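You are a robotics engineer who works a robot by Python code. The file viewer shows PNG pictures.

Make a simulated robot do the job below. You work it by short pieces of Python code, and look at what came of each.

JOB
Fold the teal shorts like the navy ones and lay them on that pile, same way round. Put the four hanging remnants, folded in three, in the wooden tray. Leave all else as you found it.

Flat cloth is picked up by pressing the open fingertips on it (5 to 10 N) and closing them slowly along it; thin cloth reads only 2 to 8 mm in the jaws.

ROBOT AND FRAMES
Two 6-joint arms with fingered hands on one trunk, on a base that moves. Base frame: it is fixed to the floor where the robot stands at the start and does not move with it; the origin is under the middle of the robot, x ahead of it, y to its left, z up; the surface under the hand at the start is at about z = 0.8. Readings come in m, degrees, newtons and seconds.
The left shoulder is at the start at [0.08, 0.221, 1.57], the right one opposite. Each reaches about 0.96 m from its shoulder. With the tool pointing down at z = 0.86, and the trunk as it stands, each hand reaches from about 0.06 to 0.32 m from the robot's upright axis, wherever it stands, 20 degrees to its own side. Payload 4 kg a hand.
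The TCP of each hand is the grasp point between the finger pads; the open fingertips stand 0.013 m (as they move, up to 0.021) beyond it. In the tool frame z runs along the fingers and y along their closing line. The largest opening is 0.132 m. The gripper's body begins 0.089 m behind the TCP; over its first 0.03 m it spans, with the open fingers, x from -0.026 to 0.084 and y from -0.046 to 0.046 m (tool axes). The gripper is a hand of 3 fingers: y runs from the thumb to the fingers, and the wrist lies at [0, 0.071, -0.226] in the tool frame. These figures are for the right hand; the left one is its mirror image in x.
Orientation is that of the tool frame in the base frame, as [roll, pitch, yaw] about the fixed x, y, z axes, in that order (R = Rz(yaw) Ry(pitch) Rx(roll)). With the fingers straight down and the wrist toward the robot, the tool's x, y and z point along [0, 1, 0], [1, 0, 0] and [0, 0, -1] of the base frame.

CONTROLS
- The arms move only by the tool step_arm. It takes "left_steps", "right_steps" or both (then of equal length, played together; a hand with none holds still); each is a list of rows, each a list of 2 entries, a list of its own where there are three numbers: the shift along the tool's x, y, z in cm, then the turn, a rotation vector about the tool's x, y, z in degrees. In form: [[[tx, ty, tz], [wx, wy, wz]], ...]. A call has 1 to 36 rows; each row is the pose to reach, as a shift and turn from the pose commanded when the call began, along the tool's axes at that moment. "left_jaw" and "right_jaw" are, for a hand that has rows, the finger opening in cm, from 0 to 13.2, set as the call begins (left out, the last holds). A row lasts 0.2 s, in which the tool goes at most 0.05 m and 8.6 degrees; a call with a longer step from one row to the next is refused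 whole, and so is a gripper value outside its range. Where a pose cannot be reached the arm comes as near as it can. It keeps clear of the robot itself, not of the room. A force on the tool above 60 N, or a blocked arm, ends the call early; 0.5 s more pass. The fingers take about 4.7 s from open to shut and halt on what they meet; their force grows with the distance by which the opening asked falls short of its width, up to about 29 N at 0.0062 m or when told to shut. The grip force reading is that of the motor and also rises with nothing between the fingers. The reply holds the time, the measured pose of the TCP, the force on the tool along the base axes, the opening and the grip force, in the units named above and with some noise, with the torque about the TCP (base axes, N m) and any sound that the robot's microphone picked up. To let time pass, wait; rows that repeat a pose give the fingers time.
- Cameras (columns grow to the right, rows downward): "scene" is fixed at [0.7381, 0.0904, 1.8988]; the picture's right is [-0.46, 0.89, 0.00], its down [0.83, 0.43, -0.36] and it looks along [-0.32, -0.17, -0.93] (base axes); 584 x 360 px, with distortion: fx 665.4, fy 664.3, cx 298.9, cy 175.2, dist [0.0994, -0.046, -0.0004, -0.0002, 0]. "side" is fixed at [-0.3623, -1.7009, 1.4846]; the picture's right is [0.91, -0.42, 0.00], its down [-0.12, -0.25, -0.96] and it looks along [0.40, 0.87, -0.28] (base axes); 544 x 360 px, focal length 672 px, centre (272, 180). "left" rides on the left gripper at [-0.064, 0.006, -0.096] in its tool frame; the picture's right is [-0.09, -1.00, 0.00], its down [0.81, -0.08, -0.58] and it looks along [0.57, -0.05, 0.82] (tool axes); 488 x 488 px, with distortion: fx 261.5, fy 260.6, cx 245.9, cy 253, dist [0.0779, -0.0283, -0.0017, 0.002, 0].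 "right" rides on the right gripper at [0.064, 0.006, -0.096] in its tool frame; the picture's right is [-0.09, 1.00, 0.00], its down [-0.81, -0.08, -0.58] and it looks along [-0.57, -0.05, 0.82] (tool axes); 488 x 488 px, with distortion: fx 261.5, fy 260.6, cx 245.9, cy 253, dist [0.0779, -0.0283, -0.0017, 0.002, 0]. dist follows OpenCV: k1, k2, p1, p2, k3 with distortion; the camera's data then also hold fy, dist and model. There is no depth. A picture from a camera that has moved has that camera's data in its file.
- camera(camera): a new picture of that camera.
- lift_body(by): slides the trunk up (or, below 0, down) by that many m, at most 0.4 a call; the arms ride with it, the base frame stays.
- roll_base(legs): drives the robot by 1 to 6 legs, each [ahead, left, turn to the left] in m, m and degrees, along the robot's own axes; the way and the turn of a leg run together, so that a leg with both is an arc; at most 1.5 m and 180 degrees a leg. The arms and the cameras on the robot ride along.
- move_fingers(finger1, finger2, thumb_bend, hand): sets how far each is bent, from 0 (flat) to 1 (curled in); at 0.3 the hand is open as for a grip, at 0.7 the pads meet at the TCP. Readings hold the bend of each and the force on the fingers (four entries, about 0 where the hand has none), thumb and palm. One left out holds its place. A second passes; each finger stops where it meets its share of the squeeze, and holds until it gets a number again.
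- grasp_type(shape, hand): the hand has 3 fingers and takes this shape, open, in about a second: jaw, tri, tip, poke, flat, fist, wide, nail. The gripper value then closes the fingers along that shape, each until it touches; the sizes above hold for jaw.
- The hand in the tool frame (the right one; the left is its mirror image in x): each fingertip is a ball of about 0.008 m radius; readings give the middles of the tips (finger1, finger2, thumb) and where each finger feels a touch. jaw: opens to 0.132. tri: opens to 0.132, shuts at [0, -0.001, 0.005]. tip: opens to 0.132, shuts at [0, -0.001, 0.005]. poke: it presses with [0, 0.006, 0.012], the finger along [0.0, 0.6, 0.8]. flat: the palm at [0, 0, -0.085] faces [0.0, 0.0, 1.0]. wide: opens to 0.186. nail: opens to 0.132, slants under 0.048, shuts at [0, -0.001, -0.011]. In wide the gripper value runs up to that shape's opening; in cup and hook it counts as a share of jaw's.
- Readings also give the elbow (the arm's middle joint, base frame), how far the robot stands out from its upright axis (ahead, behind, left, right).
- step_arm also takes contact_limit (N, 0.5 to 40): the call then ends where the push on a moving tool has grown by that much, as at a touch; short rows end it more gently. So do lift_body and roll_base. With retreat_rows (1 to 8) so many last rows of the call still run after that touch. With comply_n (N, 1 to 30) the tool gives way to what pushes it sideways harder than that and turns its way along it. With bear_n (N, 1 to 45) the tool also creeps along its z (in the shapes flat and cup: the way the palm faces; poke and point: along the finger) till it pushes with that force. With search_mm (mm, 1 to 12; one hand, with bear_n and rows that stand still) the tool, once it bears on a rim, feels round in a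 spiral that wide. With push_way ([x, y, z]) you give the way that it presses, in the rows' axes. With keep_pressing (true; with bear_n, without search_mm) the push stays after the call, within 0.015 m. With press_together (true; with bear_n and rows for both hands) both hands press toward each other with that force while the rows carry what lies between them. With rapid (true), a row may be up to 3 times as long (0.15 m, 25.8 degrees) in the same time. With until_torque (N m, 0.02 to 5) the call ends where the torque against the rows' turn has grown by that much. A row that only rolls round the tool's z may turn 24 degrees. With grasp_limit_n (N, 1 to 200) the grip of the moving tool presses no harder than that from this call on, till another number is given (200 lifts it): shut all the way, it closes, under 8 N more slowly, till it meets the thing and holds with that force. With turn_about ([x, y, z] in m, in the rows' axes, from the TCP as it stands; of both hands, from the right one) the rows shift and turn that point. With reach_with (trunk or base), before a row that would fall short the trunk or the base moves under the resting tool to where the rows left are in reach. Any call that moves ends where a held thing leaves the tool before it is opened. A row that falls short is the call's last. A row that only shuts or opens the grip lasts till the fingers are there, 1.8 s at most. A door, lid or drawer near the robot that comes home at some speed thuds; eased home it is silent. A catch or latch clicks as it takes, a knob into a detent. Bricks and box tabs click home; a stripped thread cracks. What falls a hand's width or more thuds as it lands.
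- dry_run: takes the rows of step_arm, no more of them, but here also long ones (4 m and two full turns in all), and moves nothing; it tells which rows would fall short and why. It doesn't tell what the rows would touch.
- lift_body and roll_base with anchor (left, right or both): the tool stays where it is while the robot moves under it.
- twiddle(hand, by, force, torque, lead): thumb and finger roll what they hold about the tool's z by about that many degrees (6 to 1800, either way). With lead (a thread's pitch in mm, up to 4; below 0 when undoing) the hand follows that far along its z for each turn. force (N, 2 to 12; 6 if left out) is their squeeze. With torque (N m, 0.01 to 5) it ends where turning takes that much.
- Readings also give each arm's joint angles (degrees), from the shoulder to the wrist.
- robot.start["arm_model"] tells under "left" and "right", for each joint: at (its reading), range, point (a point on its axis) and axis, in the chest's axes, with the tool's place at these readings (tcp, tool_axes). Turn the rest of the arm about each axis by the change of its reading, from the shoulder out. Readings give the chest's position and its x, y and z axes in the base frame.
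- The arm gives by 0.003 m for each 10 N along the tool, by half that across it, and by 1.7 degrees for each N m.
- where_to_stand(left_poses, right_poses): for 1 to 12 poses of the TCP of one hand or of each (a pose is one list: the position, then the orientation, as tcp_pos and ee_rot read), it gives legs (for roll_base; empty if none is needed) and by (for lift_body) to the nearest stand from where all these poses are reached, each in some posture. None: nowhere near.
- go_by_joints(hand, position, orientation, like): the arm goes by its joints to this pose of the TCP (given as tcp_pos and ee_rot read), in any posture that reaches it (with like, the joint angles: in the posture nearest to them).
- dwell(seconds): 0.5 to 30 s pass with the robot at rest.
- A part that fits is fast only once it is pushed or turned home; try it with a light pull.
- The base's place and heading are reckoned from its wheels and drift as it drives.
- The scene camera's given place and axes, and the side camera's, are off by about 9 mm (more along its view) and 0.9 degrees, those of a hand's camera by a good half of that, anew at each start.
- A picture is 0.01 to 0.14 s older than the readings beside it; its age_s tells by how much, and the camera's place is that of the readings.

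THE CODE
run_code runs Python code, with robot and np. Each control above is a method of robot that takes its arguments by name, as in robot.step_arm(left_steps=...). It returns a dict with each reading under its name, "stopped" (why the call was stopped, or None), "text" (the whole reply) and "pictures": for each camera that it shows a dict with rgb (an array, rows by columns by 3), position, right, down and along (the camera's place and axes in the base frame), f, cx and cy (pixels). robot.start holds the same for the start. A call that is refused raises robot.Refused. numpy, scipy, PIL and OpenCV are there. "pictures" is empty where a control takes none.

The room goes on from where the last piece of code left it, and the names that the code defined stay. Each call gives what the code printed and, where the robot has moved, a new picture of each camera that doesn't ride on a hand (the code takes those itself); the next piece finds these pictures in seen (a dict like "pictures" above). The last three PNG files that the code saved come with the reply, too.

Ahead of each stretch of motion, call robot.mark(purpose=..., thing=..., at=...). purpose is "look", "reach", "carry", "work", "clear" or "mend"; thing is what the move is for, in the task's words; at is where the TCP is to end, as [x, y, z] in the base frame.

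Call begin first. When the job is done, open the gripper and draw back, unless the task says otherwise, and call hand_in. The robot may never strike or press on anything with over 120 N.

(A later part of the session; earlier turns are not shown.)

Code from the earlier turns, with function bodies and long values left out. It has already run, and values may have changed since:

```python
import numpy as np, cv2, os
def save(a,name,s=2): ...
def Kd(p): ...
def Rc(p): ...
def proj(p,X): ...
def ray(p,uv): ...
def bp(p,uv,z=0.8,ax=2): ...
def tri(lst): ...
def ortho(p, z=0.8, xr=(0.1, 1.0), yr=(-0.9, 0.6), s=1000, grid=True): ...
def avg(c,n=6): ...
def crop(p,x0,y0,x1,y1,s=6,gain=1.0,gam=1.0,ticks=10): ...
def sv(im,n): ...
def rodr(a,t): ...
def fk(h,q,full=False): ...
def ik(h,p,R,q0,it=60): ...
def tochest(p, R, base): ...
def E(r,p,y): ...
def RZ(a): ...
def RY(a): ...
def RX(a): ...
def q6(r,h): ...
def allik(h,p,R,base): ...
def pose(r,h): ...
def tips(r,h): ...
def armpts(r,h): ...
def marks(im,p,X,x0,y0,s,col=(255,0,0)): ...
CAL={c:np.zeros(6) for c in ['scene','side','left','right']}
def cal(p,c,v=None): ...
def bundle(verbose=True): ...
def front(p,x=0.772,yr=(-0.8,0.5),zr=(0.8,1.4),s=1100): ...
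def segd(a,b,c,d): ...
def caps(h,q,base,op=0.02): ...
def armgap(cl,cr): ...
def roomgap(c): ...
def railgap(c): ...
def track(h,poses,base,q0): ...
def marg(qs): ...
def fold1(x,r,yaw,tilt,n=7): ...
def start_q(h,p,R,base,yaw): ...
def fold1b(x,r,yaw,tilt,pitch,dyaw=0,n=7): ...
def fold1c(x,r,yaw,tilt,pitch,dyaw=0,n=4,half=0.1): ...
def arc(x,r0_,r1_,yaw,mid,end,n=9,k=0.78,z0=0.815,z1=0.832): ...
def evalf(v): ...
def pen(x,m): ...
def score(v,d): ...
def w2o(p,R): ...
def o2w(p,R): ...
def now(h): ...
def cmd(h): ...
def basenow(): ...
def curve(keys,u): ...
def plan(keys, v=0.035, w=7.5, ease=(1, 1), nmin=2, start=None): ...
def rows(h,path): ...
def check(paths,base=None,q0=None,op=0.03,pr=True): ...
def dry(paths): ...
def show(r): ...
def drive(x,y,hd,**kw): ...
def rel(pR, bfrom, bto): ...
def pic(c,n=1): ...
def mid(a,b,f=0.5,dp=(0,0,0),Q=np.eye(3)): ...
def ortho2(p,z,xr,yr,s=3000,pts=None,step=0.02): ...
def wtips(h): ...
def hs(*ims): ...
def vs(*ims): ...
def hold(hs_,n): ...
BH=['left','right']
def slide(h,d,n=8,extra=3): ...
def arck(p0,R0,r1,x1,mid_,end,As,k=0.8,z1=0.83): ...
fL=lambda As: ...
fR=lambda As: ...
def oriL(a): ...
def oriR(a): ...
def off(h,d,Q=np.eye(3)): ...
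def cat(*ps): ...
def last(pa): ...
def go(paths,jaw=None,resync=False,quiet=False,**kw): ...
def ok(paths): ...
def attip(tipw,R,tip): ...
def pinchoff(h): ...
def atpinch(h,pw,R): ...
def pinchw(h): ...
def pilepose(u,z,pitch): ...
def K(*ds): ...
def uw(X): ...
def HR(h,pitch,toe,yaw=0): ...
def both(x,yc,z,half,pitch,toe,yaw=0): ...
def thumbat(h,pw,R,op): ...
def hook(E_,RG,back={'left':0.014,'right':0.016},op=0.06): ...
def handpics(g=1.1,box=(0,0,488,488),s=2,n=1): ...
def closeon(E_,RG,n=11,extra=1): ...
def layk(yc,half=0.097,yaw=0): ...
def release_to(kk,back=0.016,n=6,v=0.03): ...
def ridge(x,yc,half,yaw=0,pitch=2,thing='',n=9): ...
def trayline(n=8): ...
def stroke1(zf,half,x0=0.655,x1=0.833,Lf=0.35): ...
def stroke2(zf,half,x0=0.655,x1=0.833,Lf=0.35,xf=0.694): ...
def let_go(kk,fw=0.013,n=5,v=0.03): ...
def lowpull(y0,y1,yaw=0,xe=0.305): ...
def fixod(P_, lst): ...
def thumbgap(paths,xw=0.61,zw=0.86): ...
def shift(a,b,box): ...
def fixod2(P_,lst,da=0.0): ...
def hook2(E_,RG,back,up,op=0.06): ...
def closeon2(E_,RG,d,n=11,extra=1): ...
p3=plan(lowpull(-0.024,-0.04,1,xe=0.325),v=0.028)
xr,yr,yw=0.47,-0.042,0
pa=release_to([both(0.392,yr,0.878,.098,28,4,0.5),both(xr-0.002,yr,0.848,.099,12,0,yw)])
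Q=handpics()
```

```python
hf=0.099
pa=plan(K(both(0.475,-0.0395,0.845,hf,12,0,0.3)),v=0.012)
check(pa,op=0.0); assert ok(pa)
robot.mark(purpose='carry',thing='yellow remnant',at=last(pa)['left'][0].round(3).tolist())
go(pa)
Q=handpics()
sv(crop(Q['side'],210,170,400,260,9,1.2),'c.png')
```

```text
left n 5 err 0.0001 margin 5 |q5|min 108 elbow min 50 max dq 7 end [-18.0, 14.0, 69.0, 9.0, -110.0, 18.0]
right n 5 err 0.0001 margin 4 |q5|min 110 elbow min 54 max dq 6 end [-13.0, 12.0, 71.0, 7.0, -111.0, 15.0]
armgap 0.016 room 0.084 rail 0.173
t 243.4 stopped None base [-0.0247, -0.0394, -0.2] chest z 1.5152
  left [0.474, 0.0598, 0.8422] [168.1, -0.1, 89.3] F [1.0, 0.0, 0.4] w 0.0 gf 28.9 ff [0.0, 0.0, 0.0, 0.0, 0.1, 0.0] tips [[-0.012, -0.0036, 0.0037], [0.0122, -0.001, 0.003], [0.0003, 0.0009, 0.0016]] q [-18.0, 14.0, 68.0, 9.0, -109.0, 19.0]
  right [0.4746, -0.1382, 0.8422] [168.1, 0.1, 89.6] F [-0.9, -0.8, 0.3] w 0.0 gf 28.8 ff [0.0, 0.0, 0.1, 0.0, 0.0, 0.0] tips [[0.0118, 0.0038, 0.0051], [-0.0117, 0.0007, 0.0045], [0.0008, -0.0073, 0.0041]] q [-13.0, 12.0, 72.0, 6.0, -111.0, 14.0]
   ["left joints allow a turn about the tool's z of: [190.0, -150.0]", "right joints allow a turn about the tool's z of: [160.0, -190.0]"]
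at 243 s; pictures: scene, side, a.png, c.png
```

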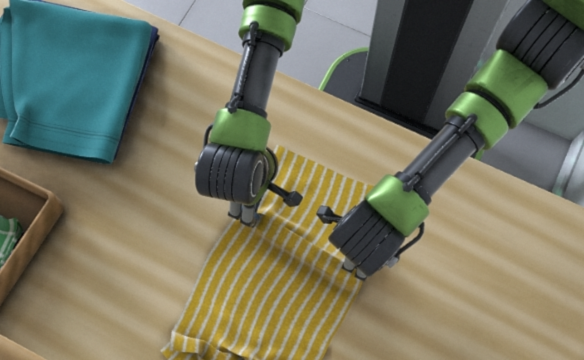

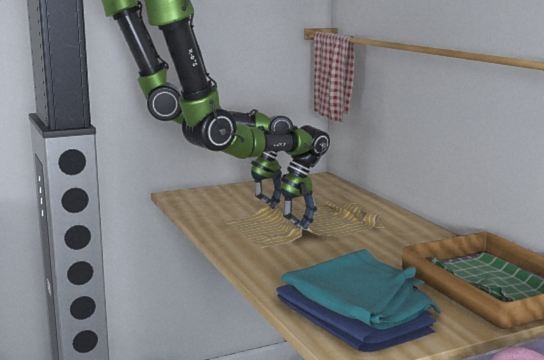

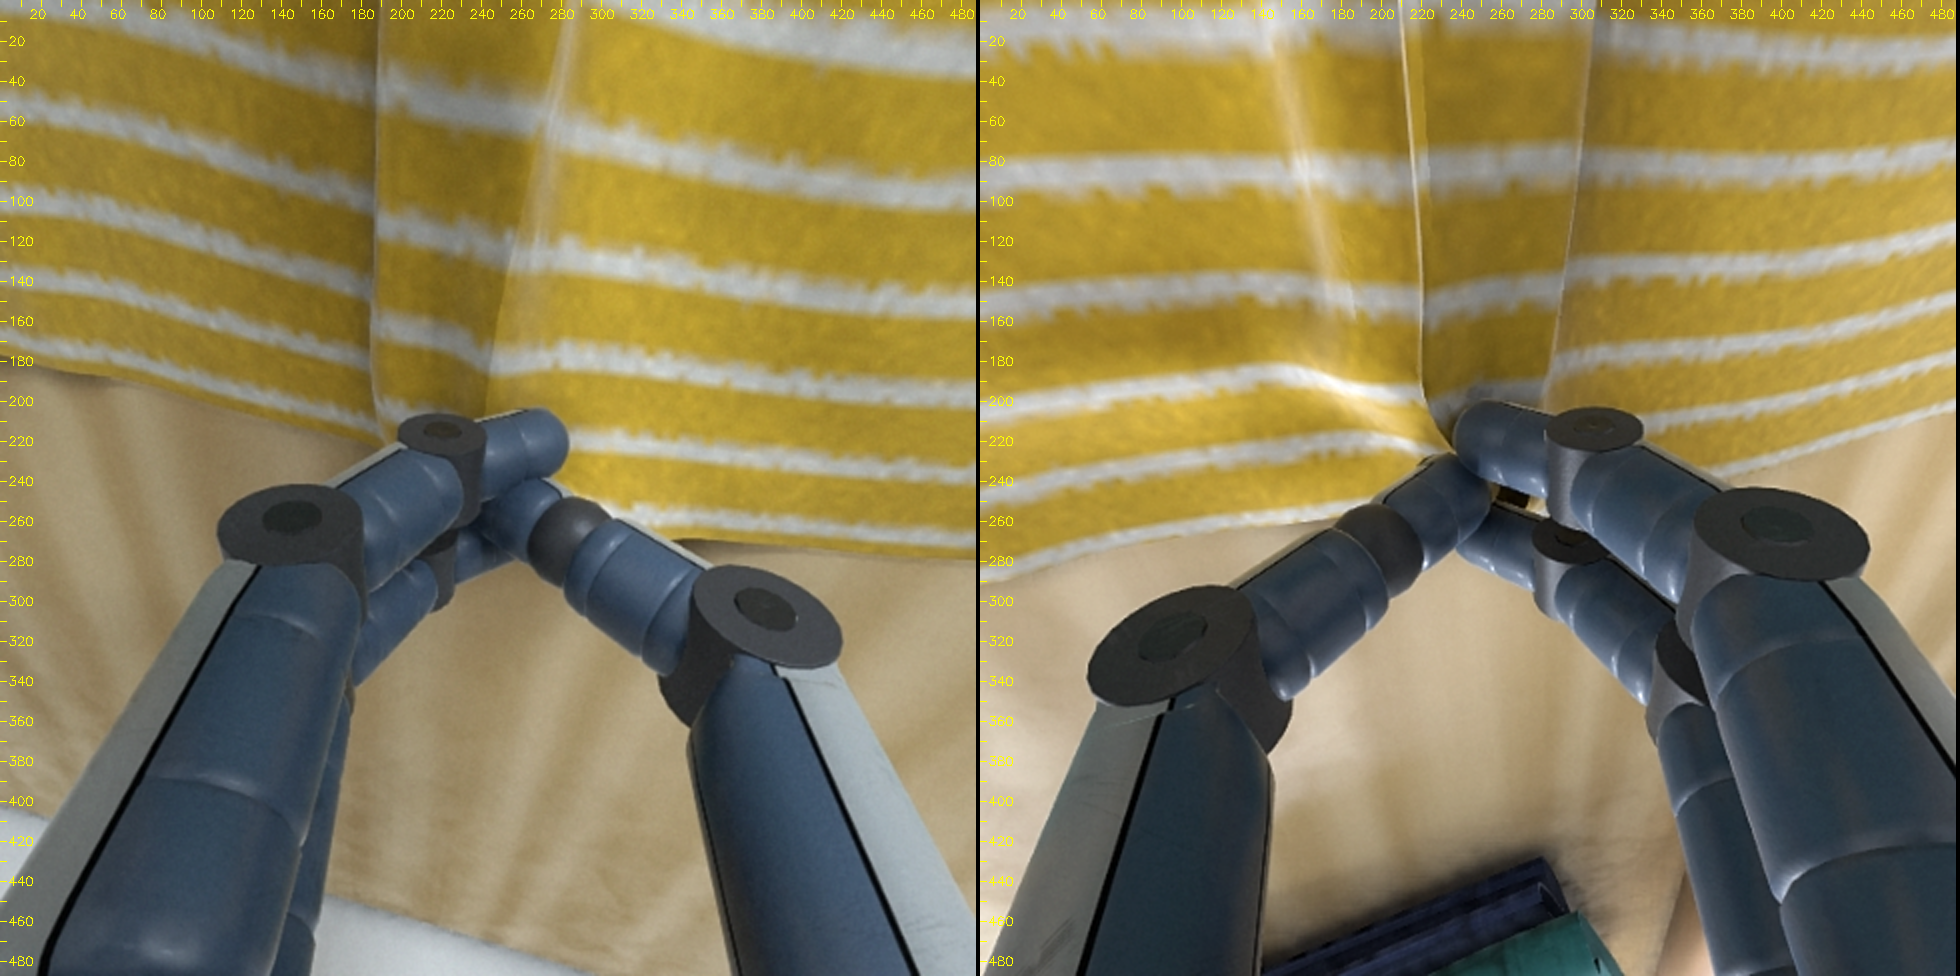

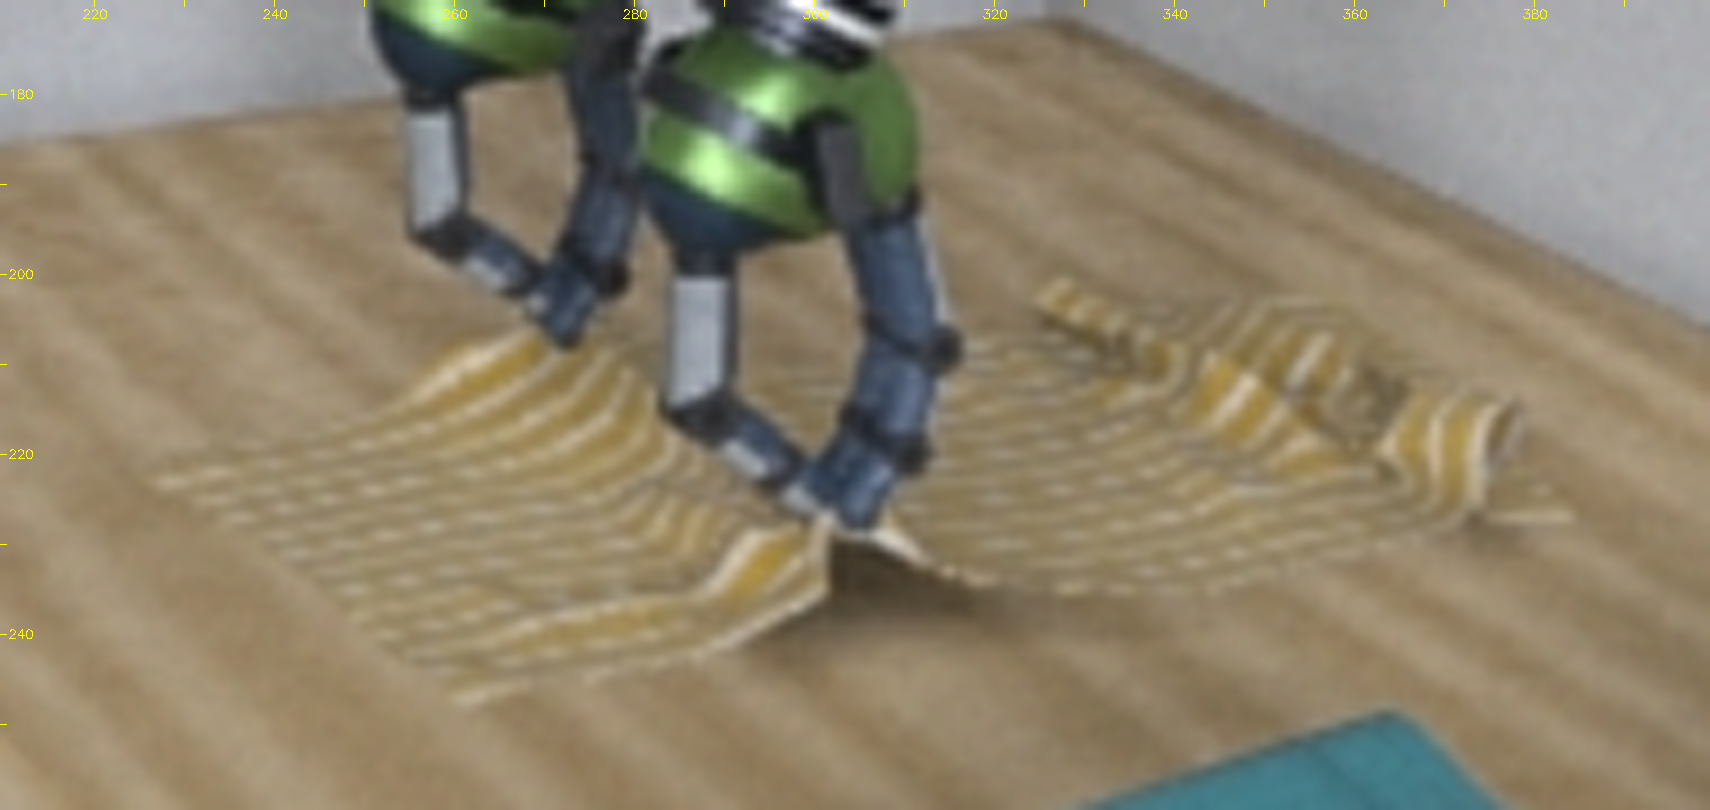

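```python
print(bp(Q['side'],[(269,206.5),(260,208.5),(254,215),(226,223)],0.08,1).round(3).tolist())
for z in [0.802,0.815,0.822,0.83]:
    print(z,bp(Q['left'],[(290,220),(275,177),(270,128),(275,65)],z).round(4)[:,:2].tolist(), bp(Q['left'],[(190,206),(190,162),(190,112),(192,47)],z).round(4)[:,:2].tolist())
print(wtips('left').round(4))
sv(hs(crop(Q['side'],245,185,295,225,18,1.3),crop(Q['left'],170,150,370,300,5,1.2)),'a.png')
```

```text
[[0.473, 0.08, 0.825], [0.442, 0.08, 0.823], [0.422, 0.08, 0.804], [0.329, 0.08, 0.792]]
0.802 [[0.4582, 0.0647], [0.4707, 0.0418], [0.4769, 0.0195], [0.4785, -0.0039]] [[0.5184, 0.0676], [0.5175, 0.0415], [0.5166, 0.0178], [0.5148, -0.0064]]
0.815 [[0.4586, 0.0582], [0.4698, 0.0375], [0.4754, 0.0173], [0.4769, -0.0038]] [[0.513, 0.0608], [0.5122, 0.0372], [0.5114, 0.0158], [0.5098, -0.0061]]
0.822 [[0.4587, 0.0547], [0.4694, 0.0352], [0.4747, 0.0161], [0.476, -0.0038]] [[0.5101, 0.0572], [0.5094, 0.0349], [0.5086, 0.0147], [0.5071, -0.006]]
0.83 [[0.4589, 0.0507], [0.4688, 0.0325], [0.4738, 0.0147], [0.4751, -0.0038]] [[0.5068, 0.053], [0.5061, 0.0323], [0.5054, 0.0134], [0.5039, -0.0058]]
[[0.4713 0.0478 0.8378]
 [0.4736 0.072  0.8391]
 [0.4752 0.0601 0.8408]]
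at 243 s; pictures: a.png
```

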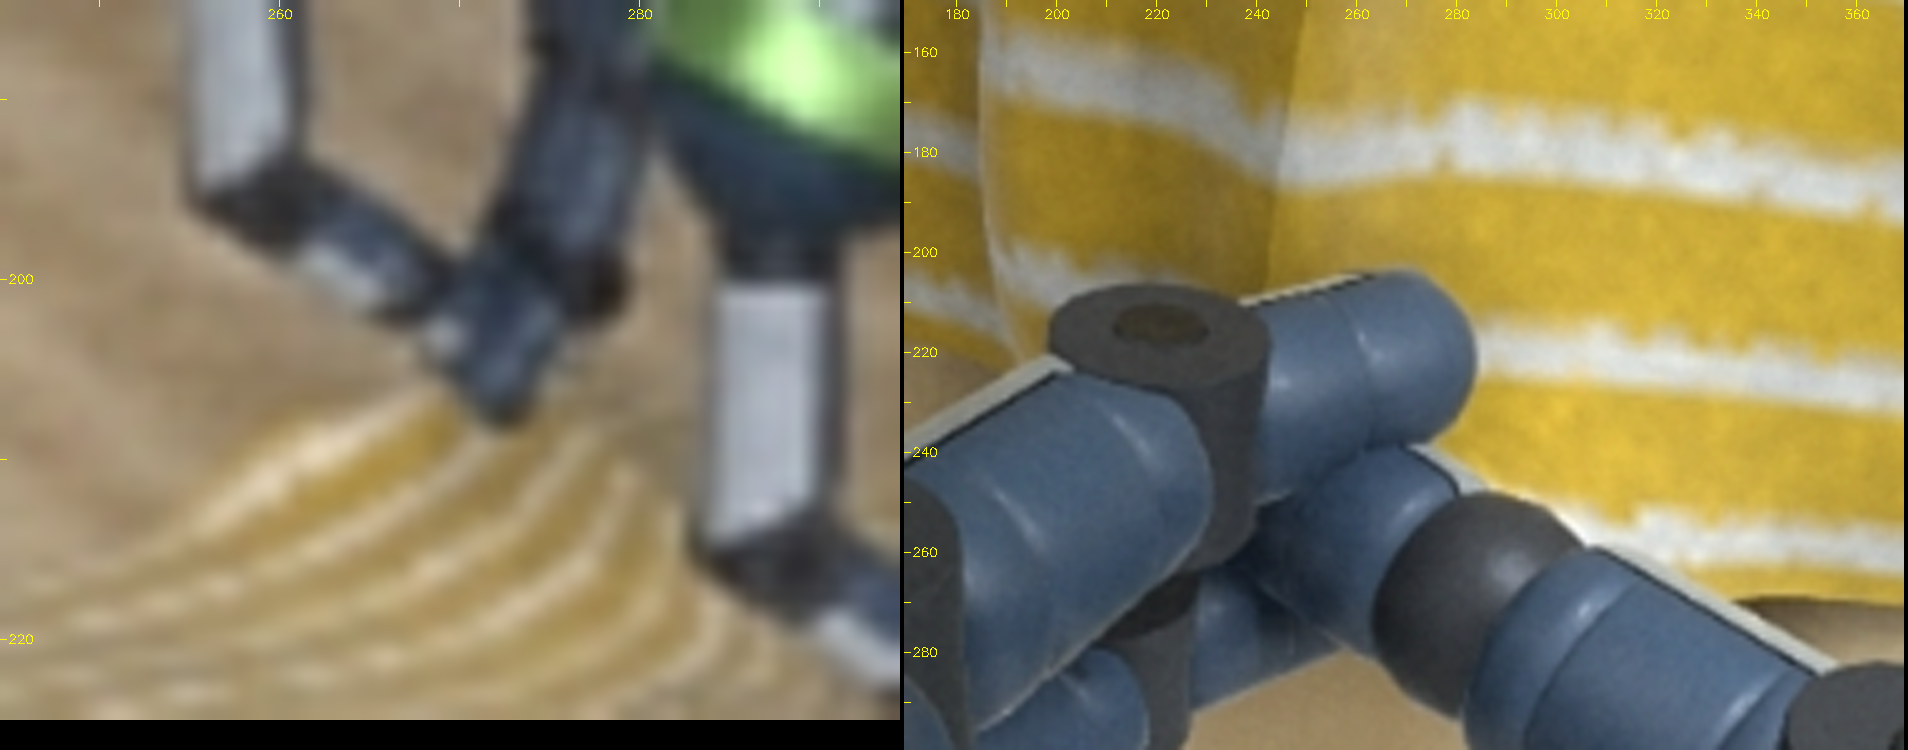

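```python
pa=plan(K(both(0.48,-0.0395,0.885,hf,24,0,0.3)),v=0.016)
check(pa,op=0.0); assert ok(pa)
robot.mark(purpose='carry',thing='yellow remnant',at=last(pa)['left'][0].round(3).tolist())
go(pa)
Q=handpics()
sv(crop(Q['side'],210,160,400,260,9,1.2),'c.png')
```

```text
left n 5 err 0.0002 margin 6 |q5|min 107 elbow min 71 max dq 5 end [-19.0, 6.0, 86.0, 5.0, -107.0, 20.0]
right n 5 err 0.0002 margin 4 |q5|min 108 elbow min 74 max dq 5 end [-15.0, 4.0, 88.0, 4.0, -108.0, 16.0]
armgap 0.016 room 0.115 rail 0.212
t 245.4 stopped None base [-0.0247, -0.0395, -0.2] chest z 1.5152
  left [0.4786, 0.0601, 0.8824] [156.4, 0.0, 89.3] F [2.2, 0.5, 0.1] w 0.0 gf 28.7 ff [0.0, 0.1, 0.1, 0.0, 0.0, 0.0] tips [[-0.012, -0.0036, 0.0037], [0.0122, -0.001, 0.003], [0.0003, 0.0009, 0.0016]] q [-20.0, 6.0, 86.0, 6.0, -107.0, 20.0]
  right [0.4793, -0.139, 0.8825] [156.0, 0.2, 89.5] F [-1.7, -0.6, 0.0] w 0.0 gf 29.1 ff [0.0, 0.0, 0.0, 0.1, 0.1, 0.0] tips [[0.0121, 0.0038, 0.0055], [-0.0116, -0.0002, 0.0049], [0.0008, -0.0073, 0.0041]] q [-14.0, 4.0, 88.0, 4.0, -108.0, 15.0]
   ["left joints allow a turn about the tool's z of: [190.0, -140.0]", "right joints allow a turn about the tool's z of: [150.0, -180.0]"]
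at 245 s; pictures: scene, side, a.png, c.png
```

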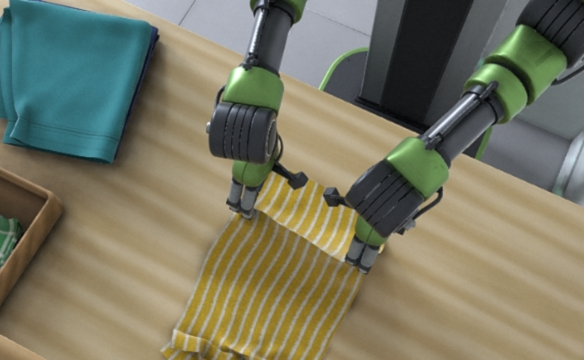

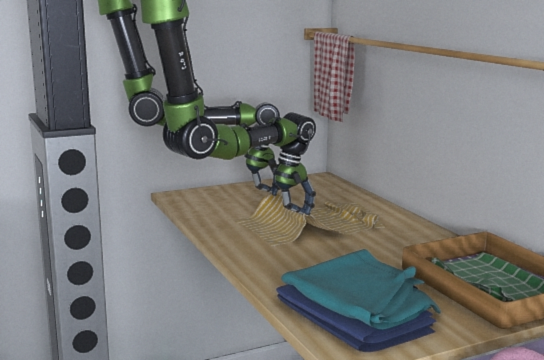

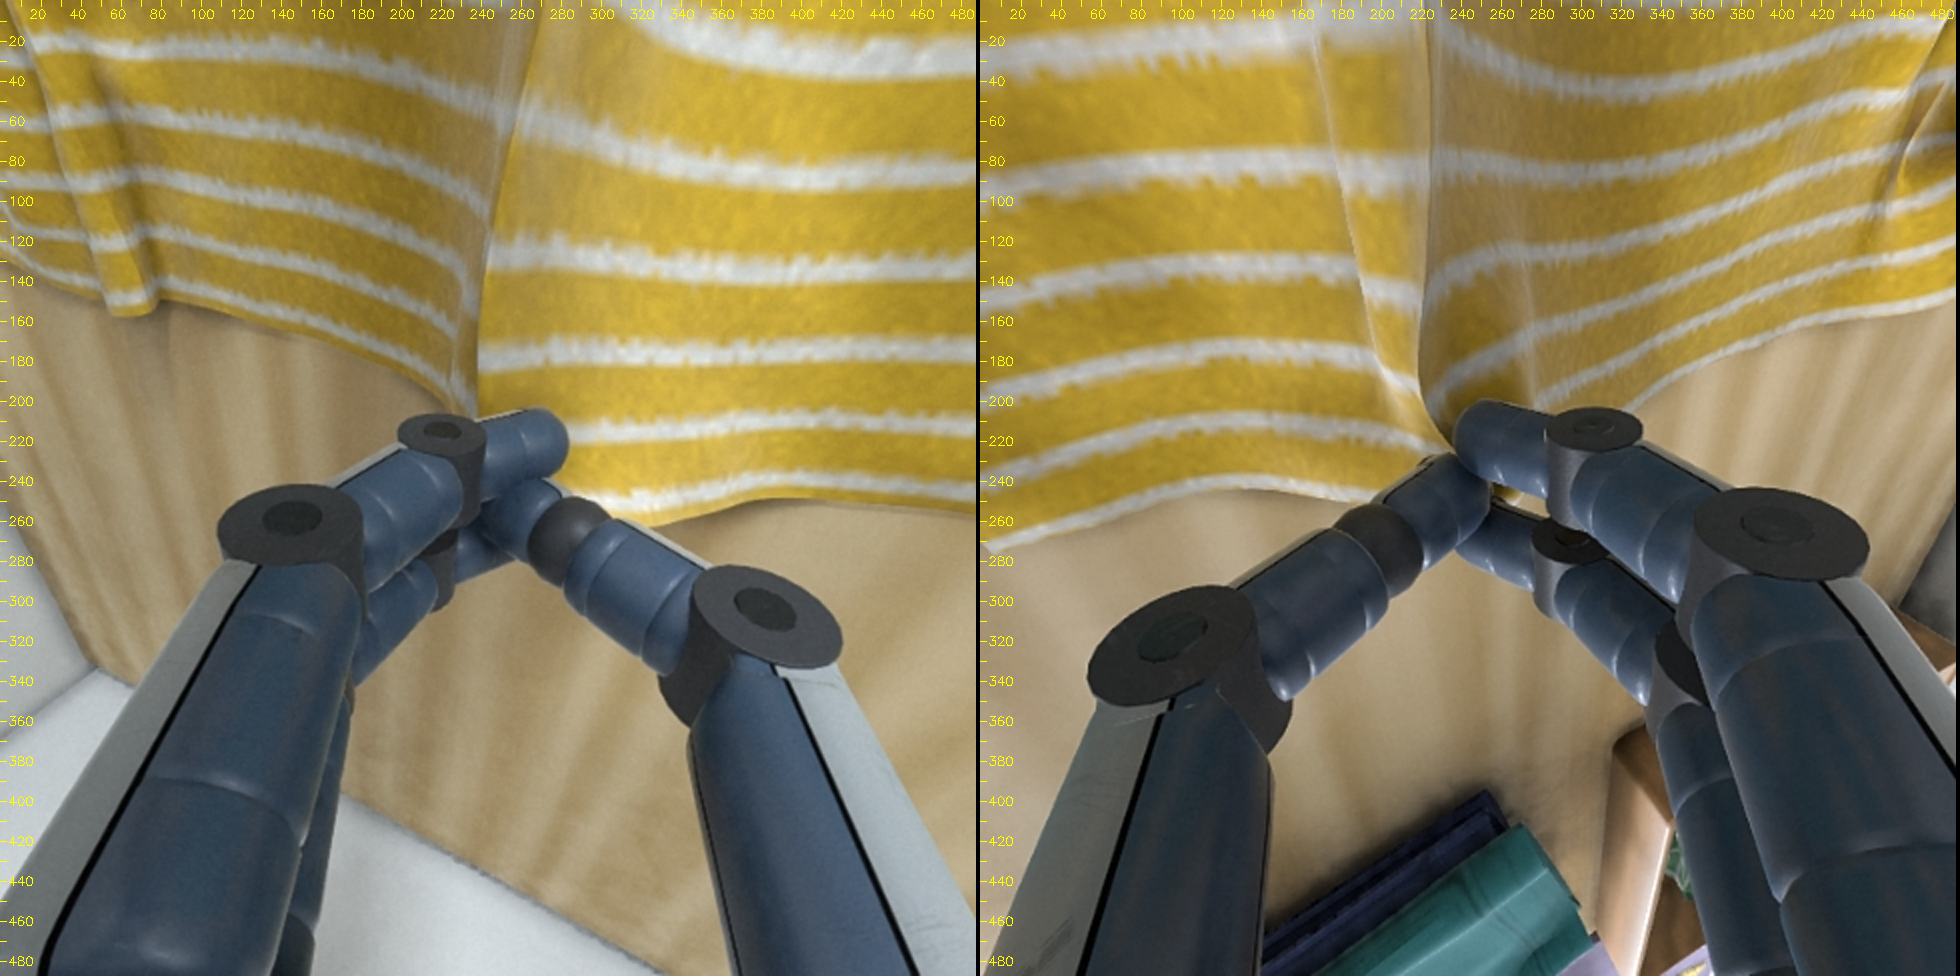

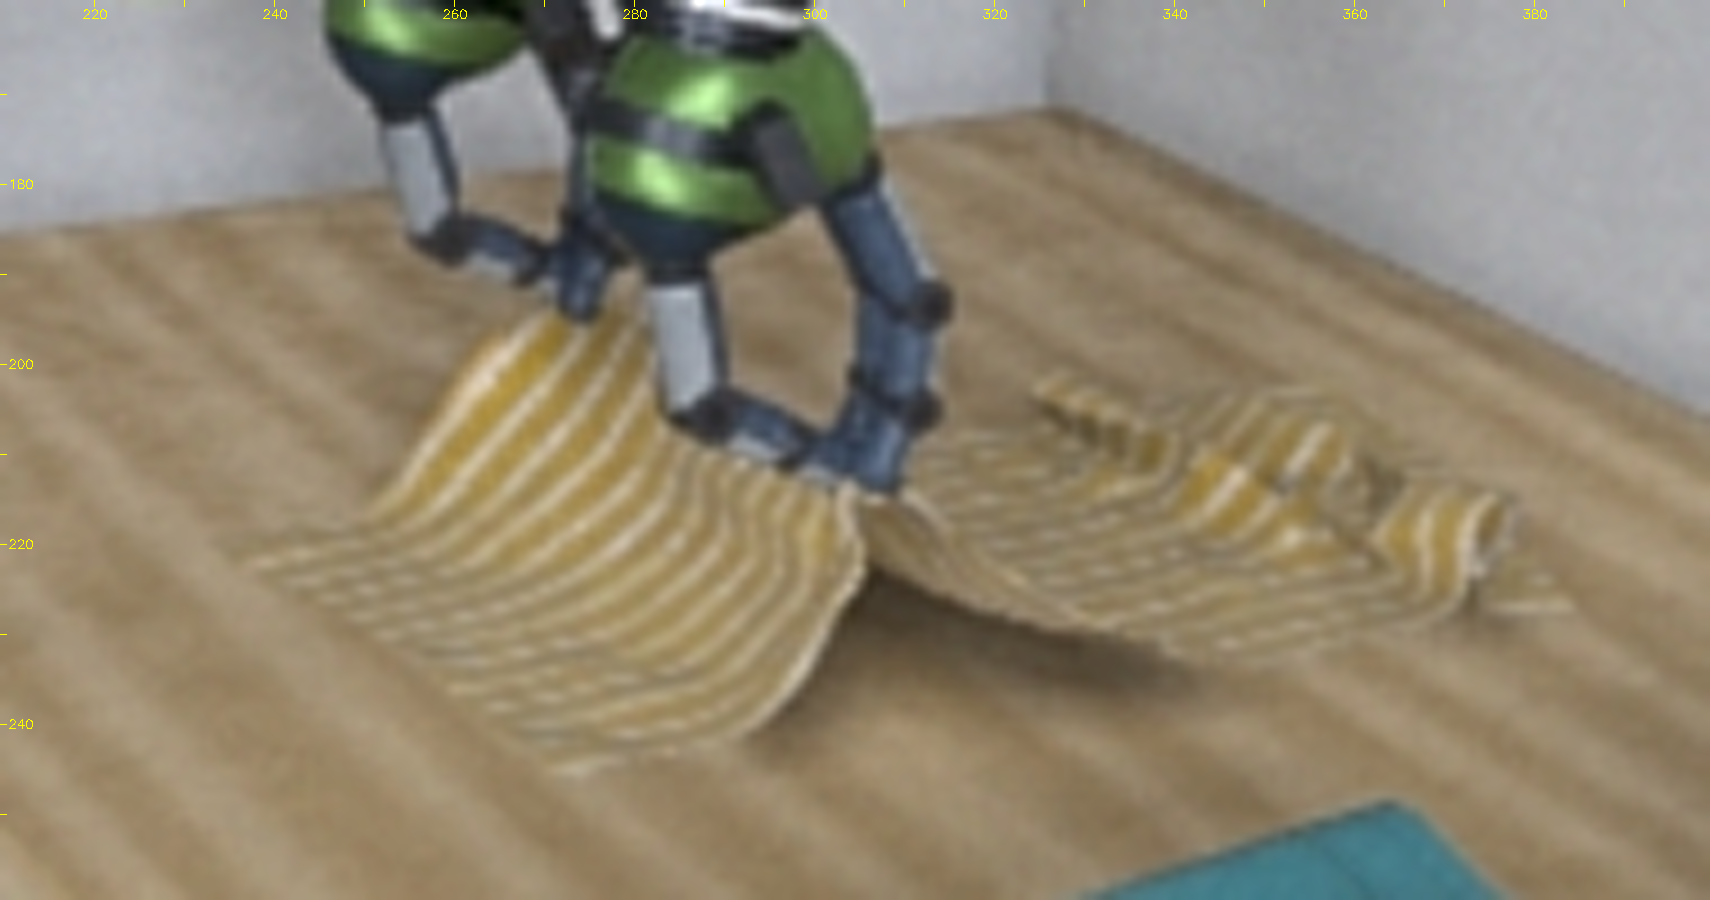

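```python
pa=plan(K(both(0.495,-0.042,0.97,hf,42,0,0.5),both(0.52,-0.048,1.10,hf,62,0,0.7),both(0.54,-0.054,1.25,hf,78,0,0.7)),v=0.028)
check(pa,op=0.0); assert ok(pa)
robot.mark(purpose='carry',thing='yellow remnant',at=last(pa)['left'][0].round(3).tolist())
go(pa)
```

```text
left n 16 err 0.0001 margin 9 |q5|min 98 elbow min 89 max dq 6 end [-29.0, 2.0, 134.0, -18.0, -102.0, 20.0]
right n 16 err 0.0001 margin 8 |q5|min 97 elbow min 91 max dq 6 end [-18.0, -1.0, 139.0, -11.0, -101.0, 12.0]
armgap 0.016 room 0.150 rail 0.188
t 249.2 stopped None base [-0.0247, -0.0395, -0.2] chest z 1.5152
  left [0.539, 0.0465, 1.2471] [102.2, 0.2, 89.6] F [3.4, 1.3, -0.2] w 0.0 gf 2.9 ff [0.0, 0.0, 0.0, 0.0, 0.0, 0.0] tips [[-0.0122, 0.0002, 0.0025], [0.0117, 0.0037, 0.0042], [0.0001, -0.001, -0.0004]] q [-30.0, 2.0, 134.0, -18.0, -102.0, 20.0]
  right [0.5402, -0.1529, 1.2474] [102.0, 0.1, 90.0] F [-5.1, 0.0, 1.6] w 0.0 gf 28.8 ff [0.0, 0.0, 0.1, 0.0, 0.1, 0.0] tips [[0.0121, 0.0038, 0.0055], [-0.0121, -0.0006, 0.0051], [0.0007, -0.0064, 0.0023]] q [-17.0, -2.0, 139.0, -10.0, -100.0, 11.0]
   ["left joints allow a turn about the tool's z of: [210.0, -130.0]", "right joints allow a turn about the tool's z of: [150.0, -190.0]"]
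at 249 s; pictures: scene, side
```

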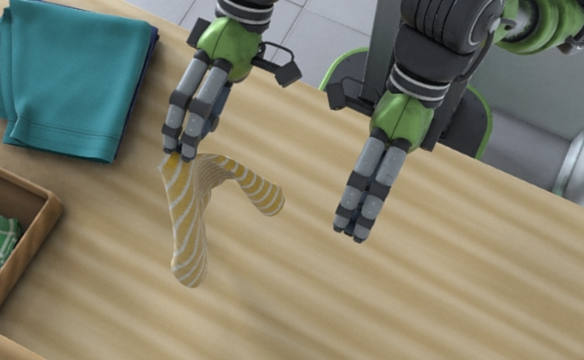

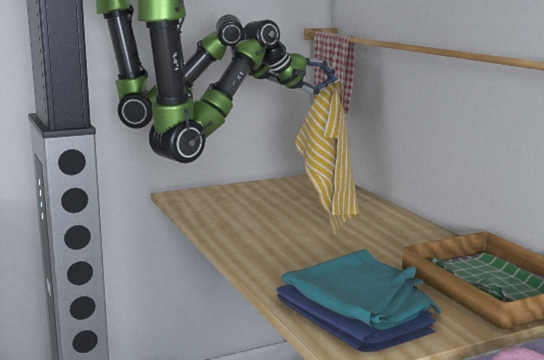

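```python
Q=handpics()
sv(crop(Q['side'],250,60,360,230,6,1.3),'b.png')
sv(crop(Q['scene'],130,150,420,340,6,1.1),'c.png')
print(proj(Q['scene'],np.vstack([wtips('left'),wtips('right')])).round(1).tolist())
```

```text
[[340.3, 220.5], [360.9, 231.8], [352.5, 223.2], [189.2, 151.5], [170.6, 142.8], [183.7, 146.6]]
at 252 s; pictures: a.png, b.png, c.png
```

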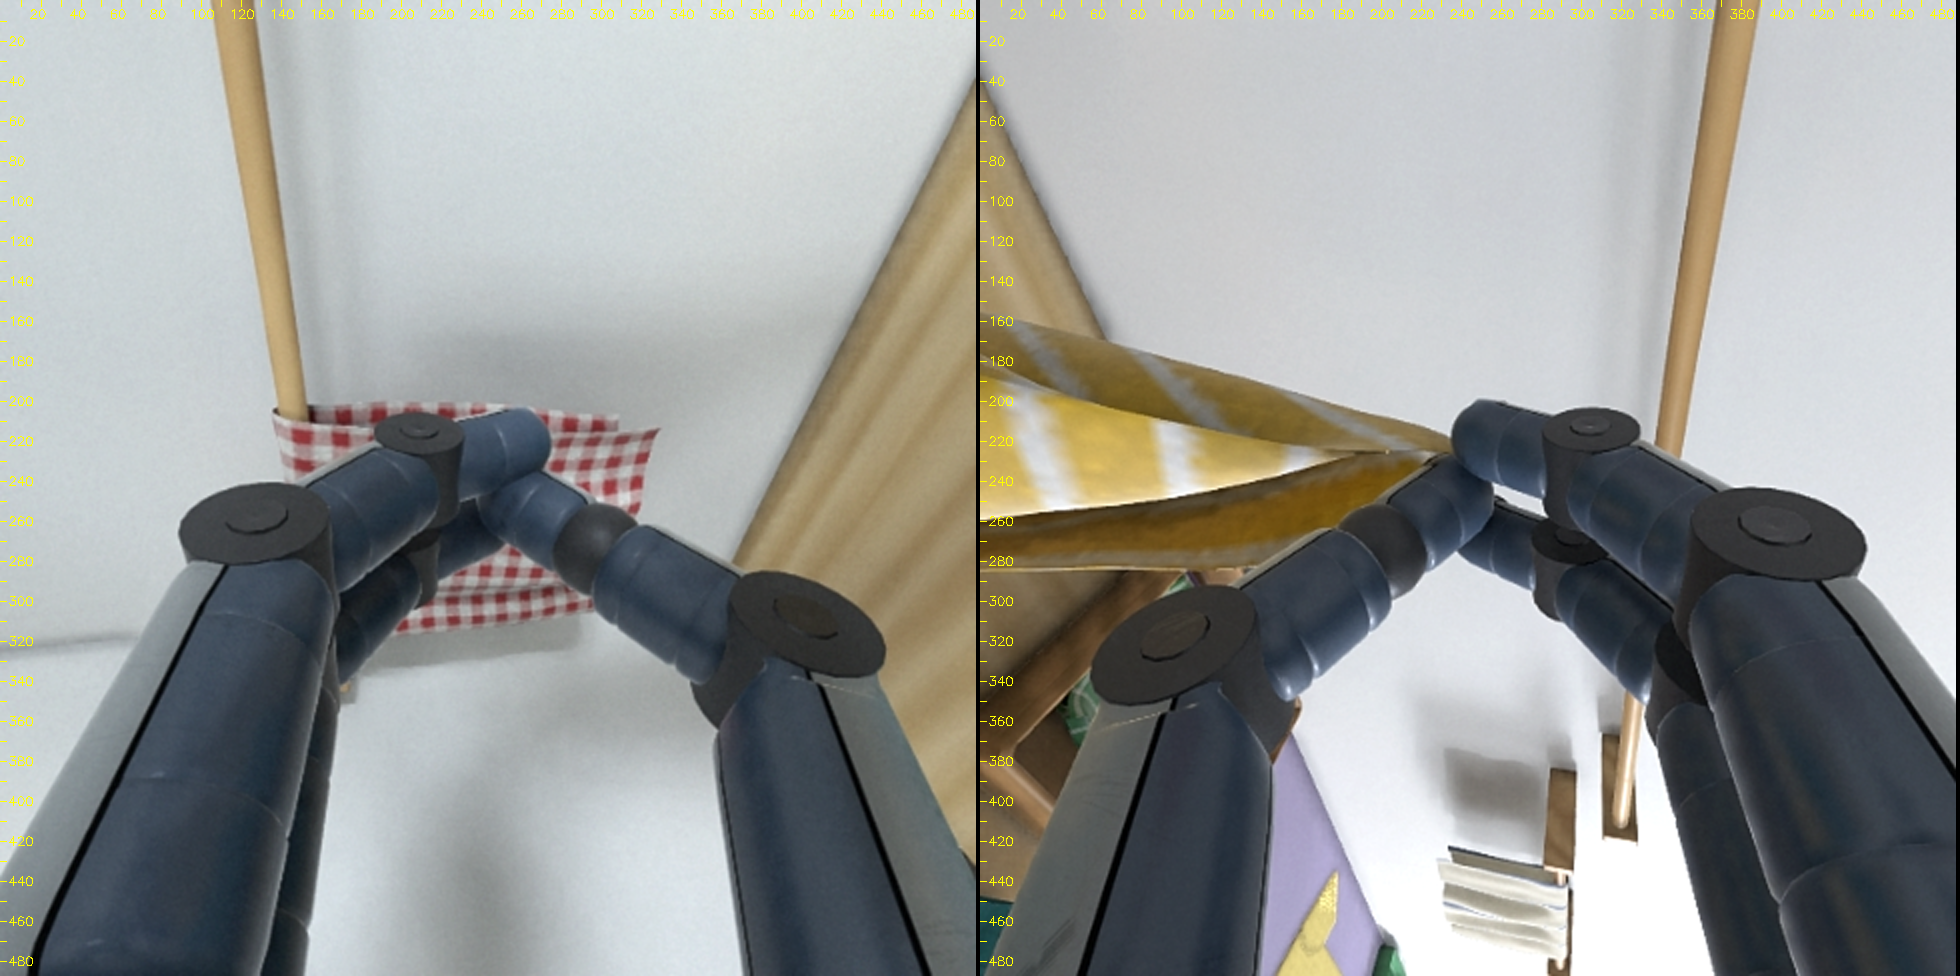

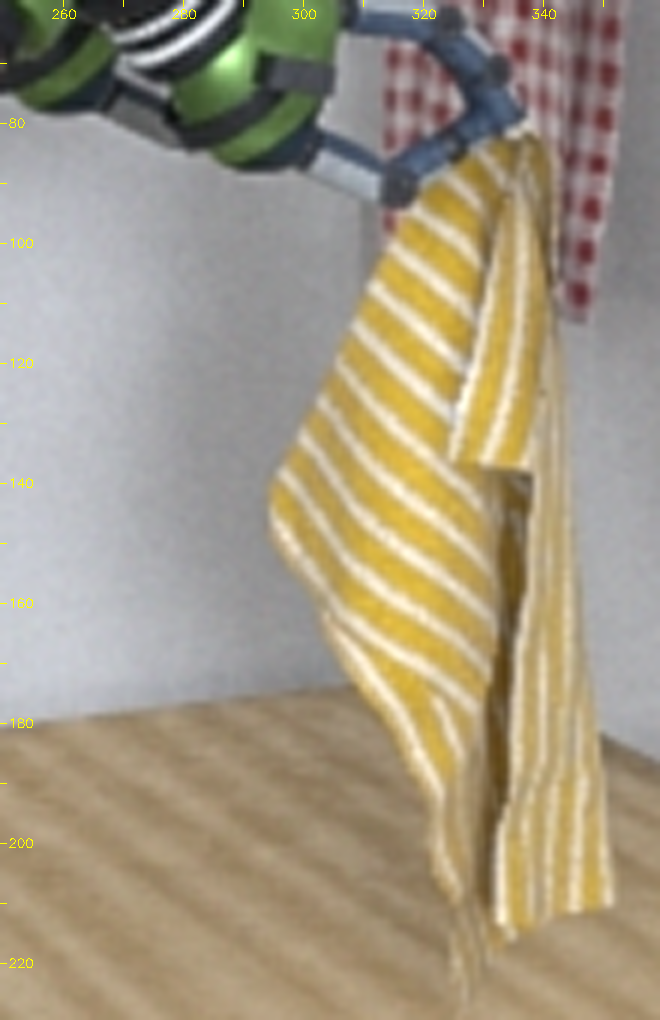

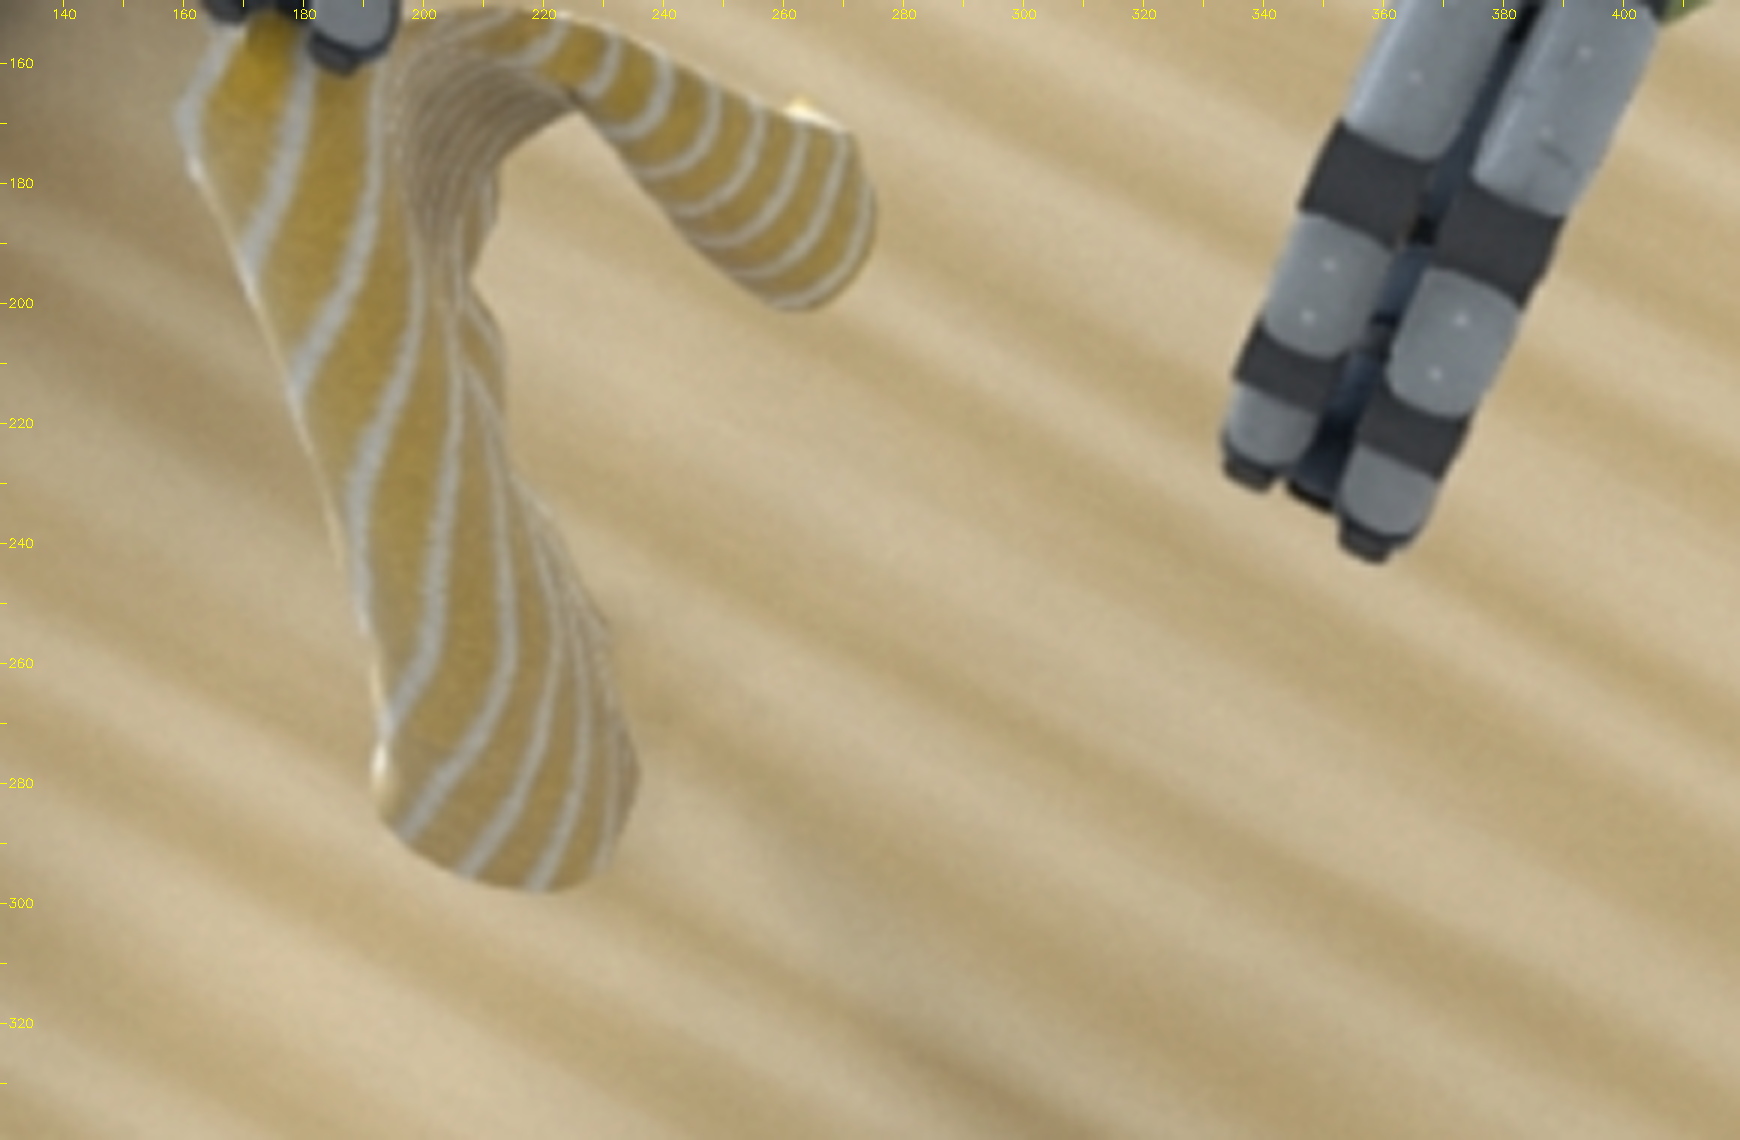

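```python
Q={c:pic(c,3) for c in CAL}
sv(hs(crop(Q['side'],280,70,360,235,7,1.3),crop(Q['scene'],145,135,295,305,7,1.1)),'a.png')
```

```text
at 256 s; pictures: a.png
```

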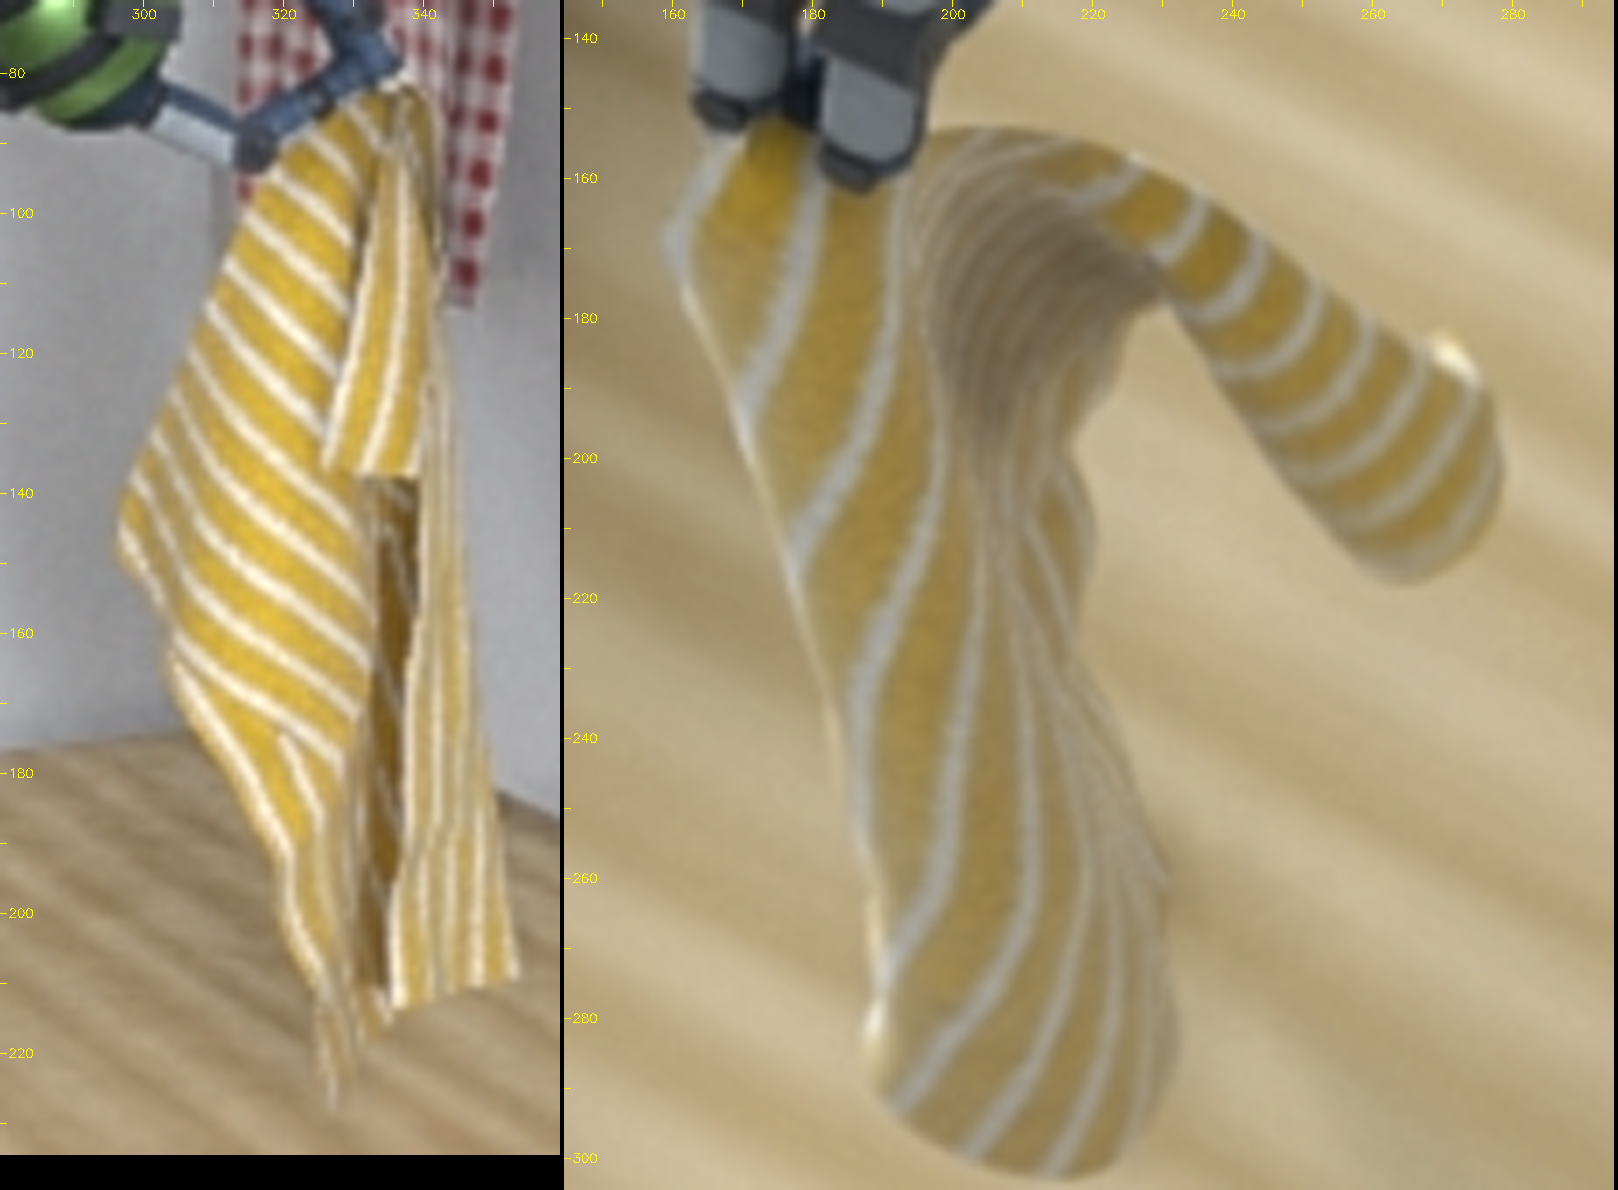

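```python
pr=now('right')[0]
for a,b in [((274,212),(297,146)),((277,205),(296.5,145)),((268,217),(299,148)),((270,185),(303,166)),((272,186),(305,161))]:
    X,e=tri([(Q['scene'],a),(Q['side'],b)]); print(a,b,X.round(3),e,'dist',np.linalg.norm(X-pr).round(3))
print(pr,now('left')[0],basenow())
Q2={c:pic(c,1) for c in ['scene','side']}
sv(hs(crop(Q2['side'],280,70,360,235,7,1.3),crop(Q2['scene'],145,135,295,305,7,1.1)),'a.png')
```

```text
(274, 212) (297, 146) [ 0.502 -0.064  1.043] [0.0086, 0.0086] dist 0.226
(277, 205) (296.5, 145) [ 0.496 -0.066  1.048] [0.0052, 0.0052] dist 0.222
(268, 217) (299, 148) [ 0.509 -0.068  1.038] [0.0107, 0.0107] dist 0.228
(270, 185) (303, 166) [ 0.477 -0.105  1.002] [0.0125, 0.0125] dist 0.258
(272, 186) (305, 161) [ 0.483 -0.101  1.015] [0.0148, 0.0148] dist 0.246
[ 0.54017357 -0.1528663   1.2474    ] [0.53904129 0.04654051 1.2471    ] (np.float64(-0.021654292975925377), np.float64(-0.02817572630830949), 0.7, 1.5152)
at 256 s; pictures: a.png
```

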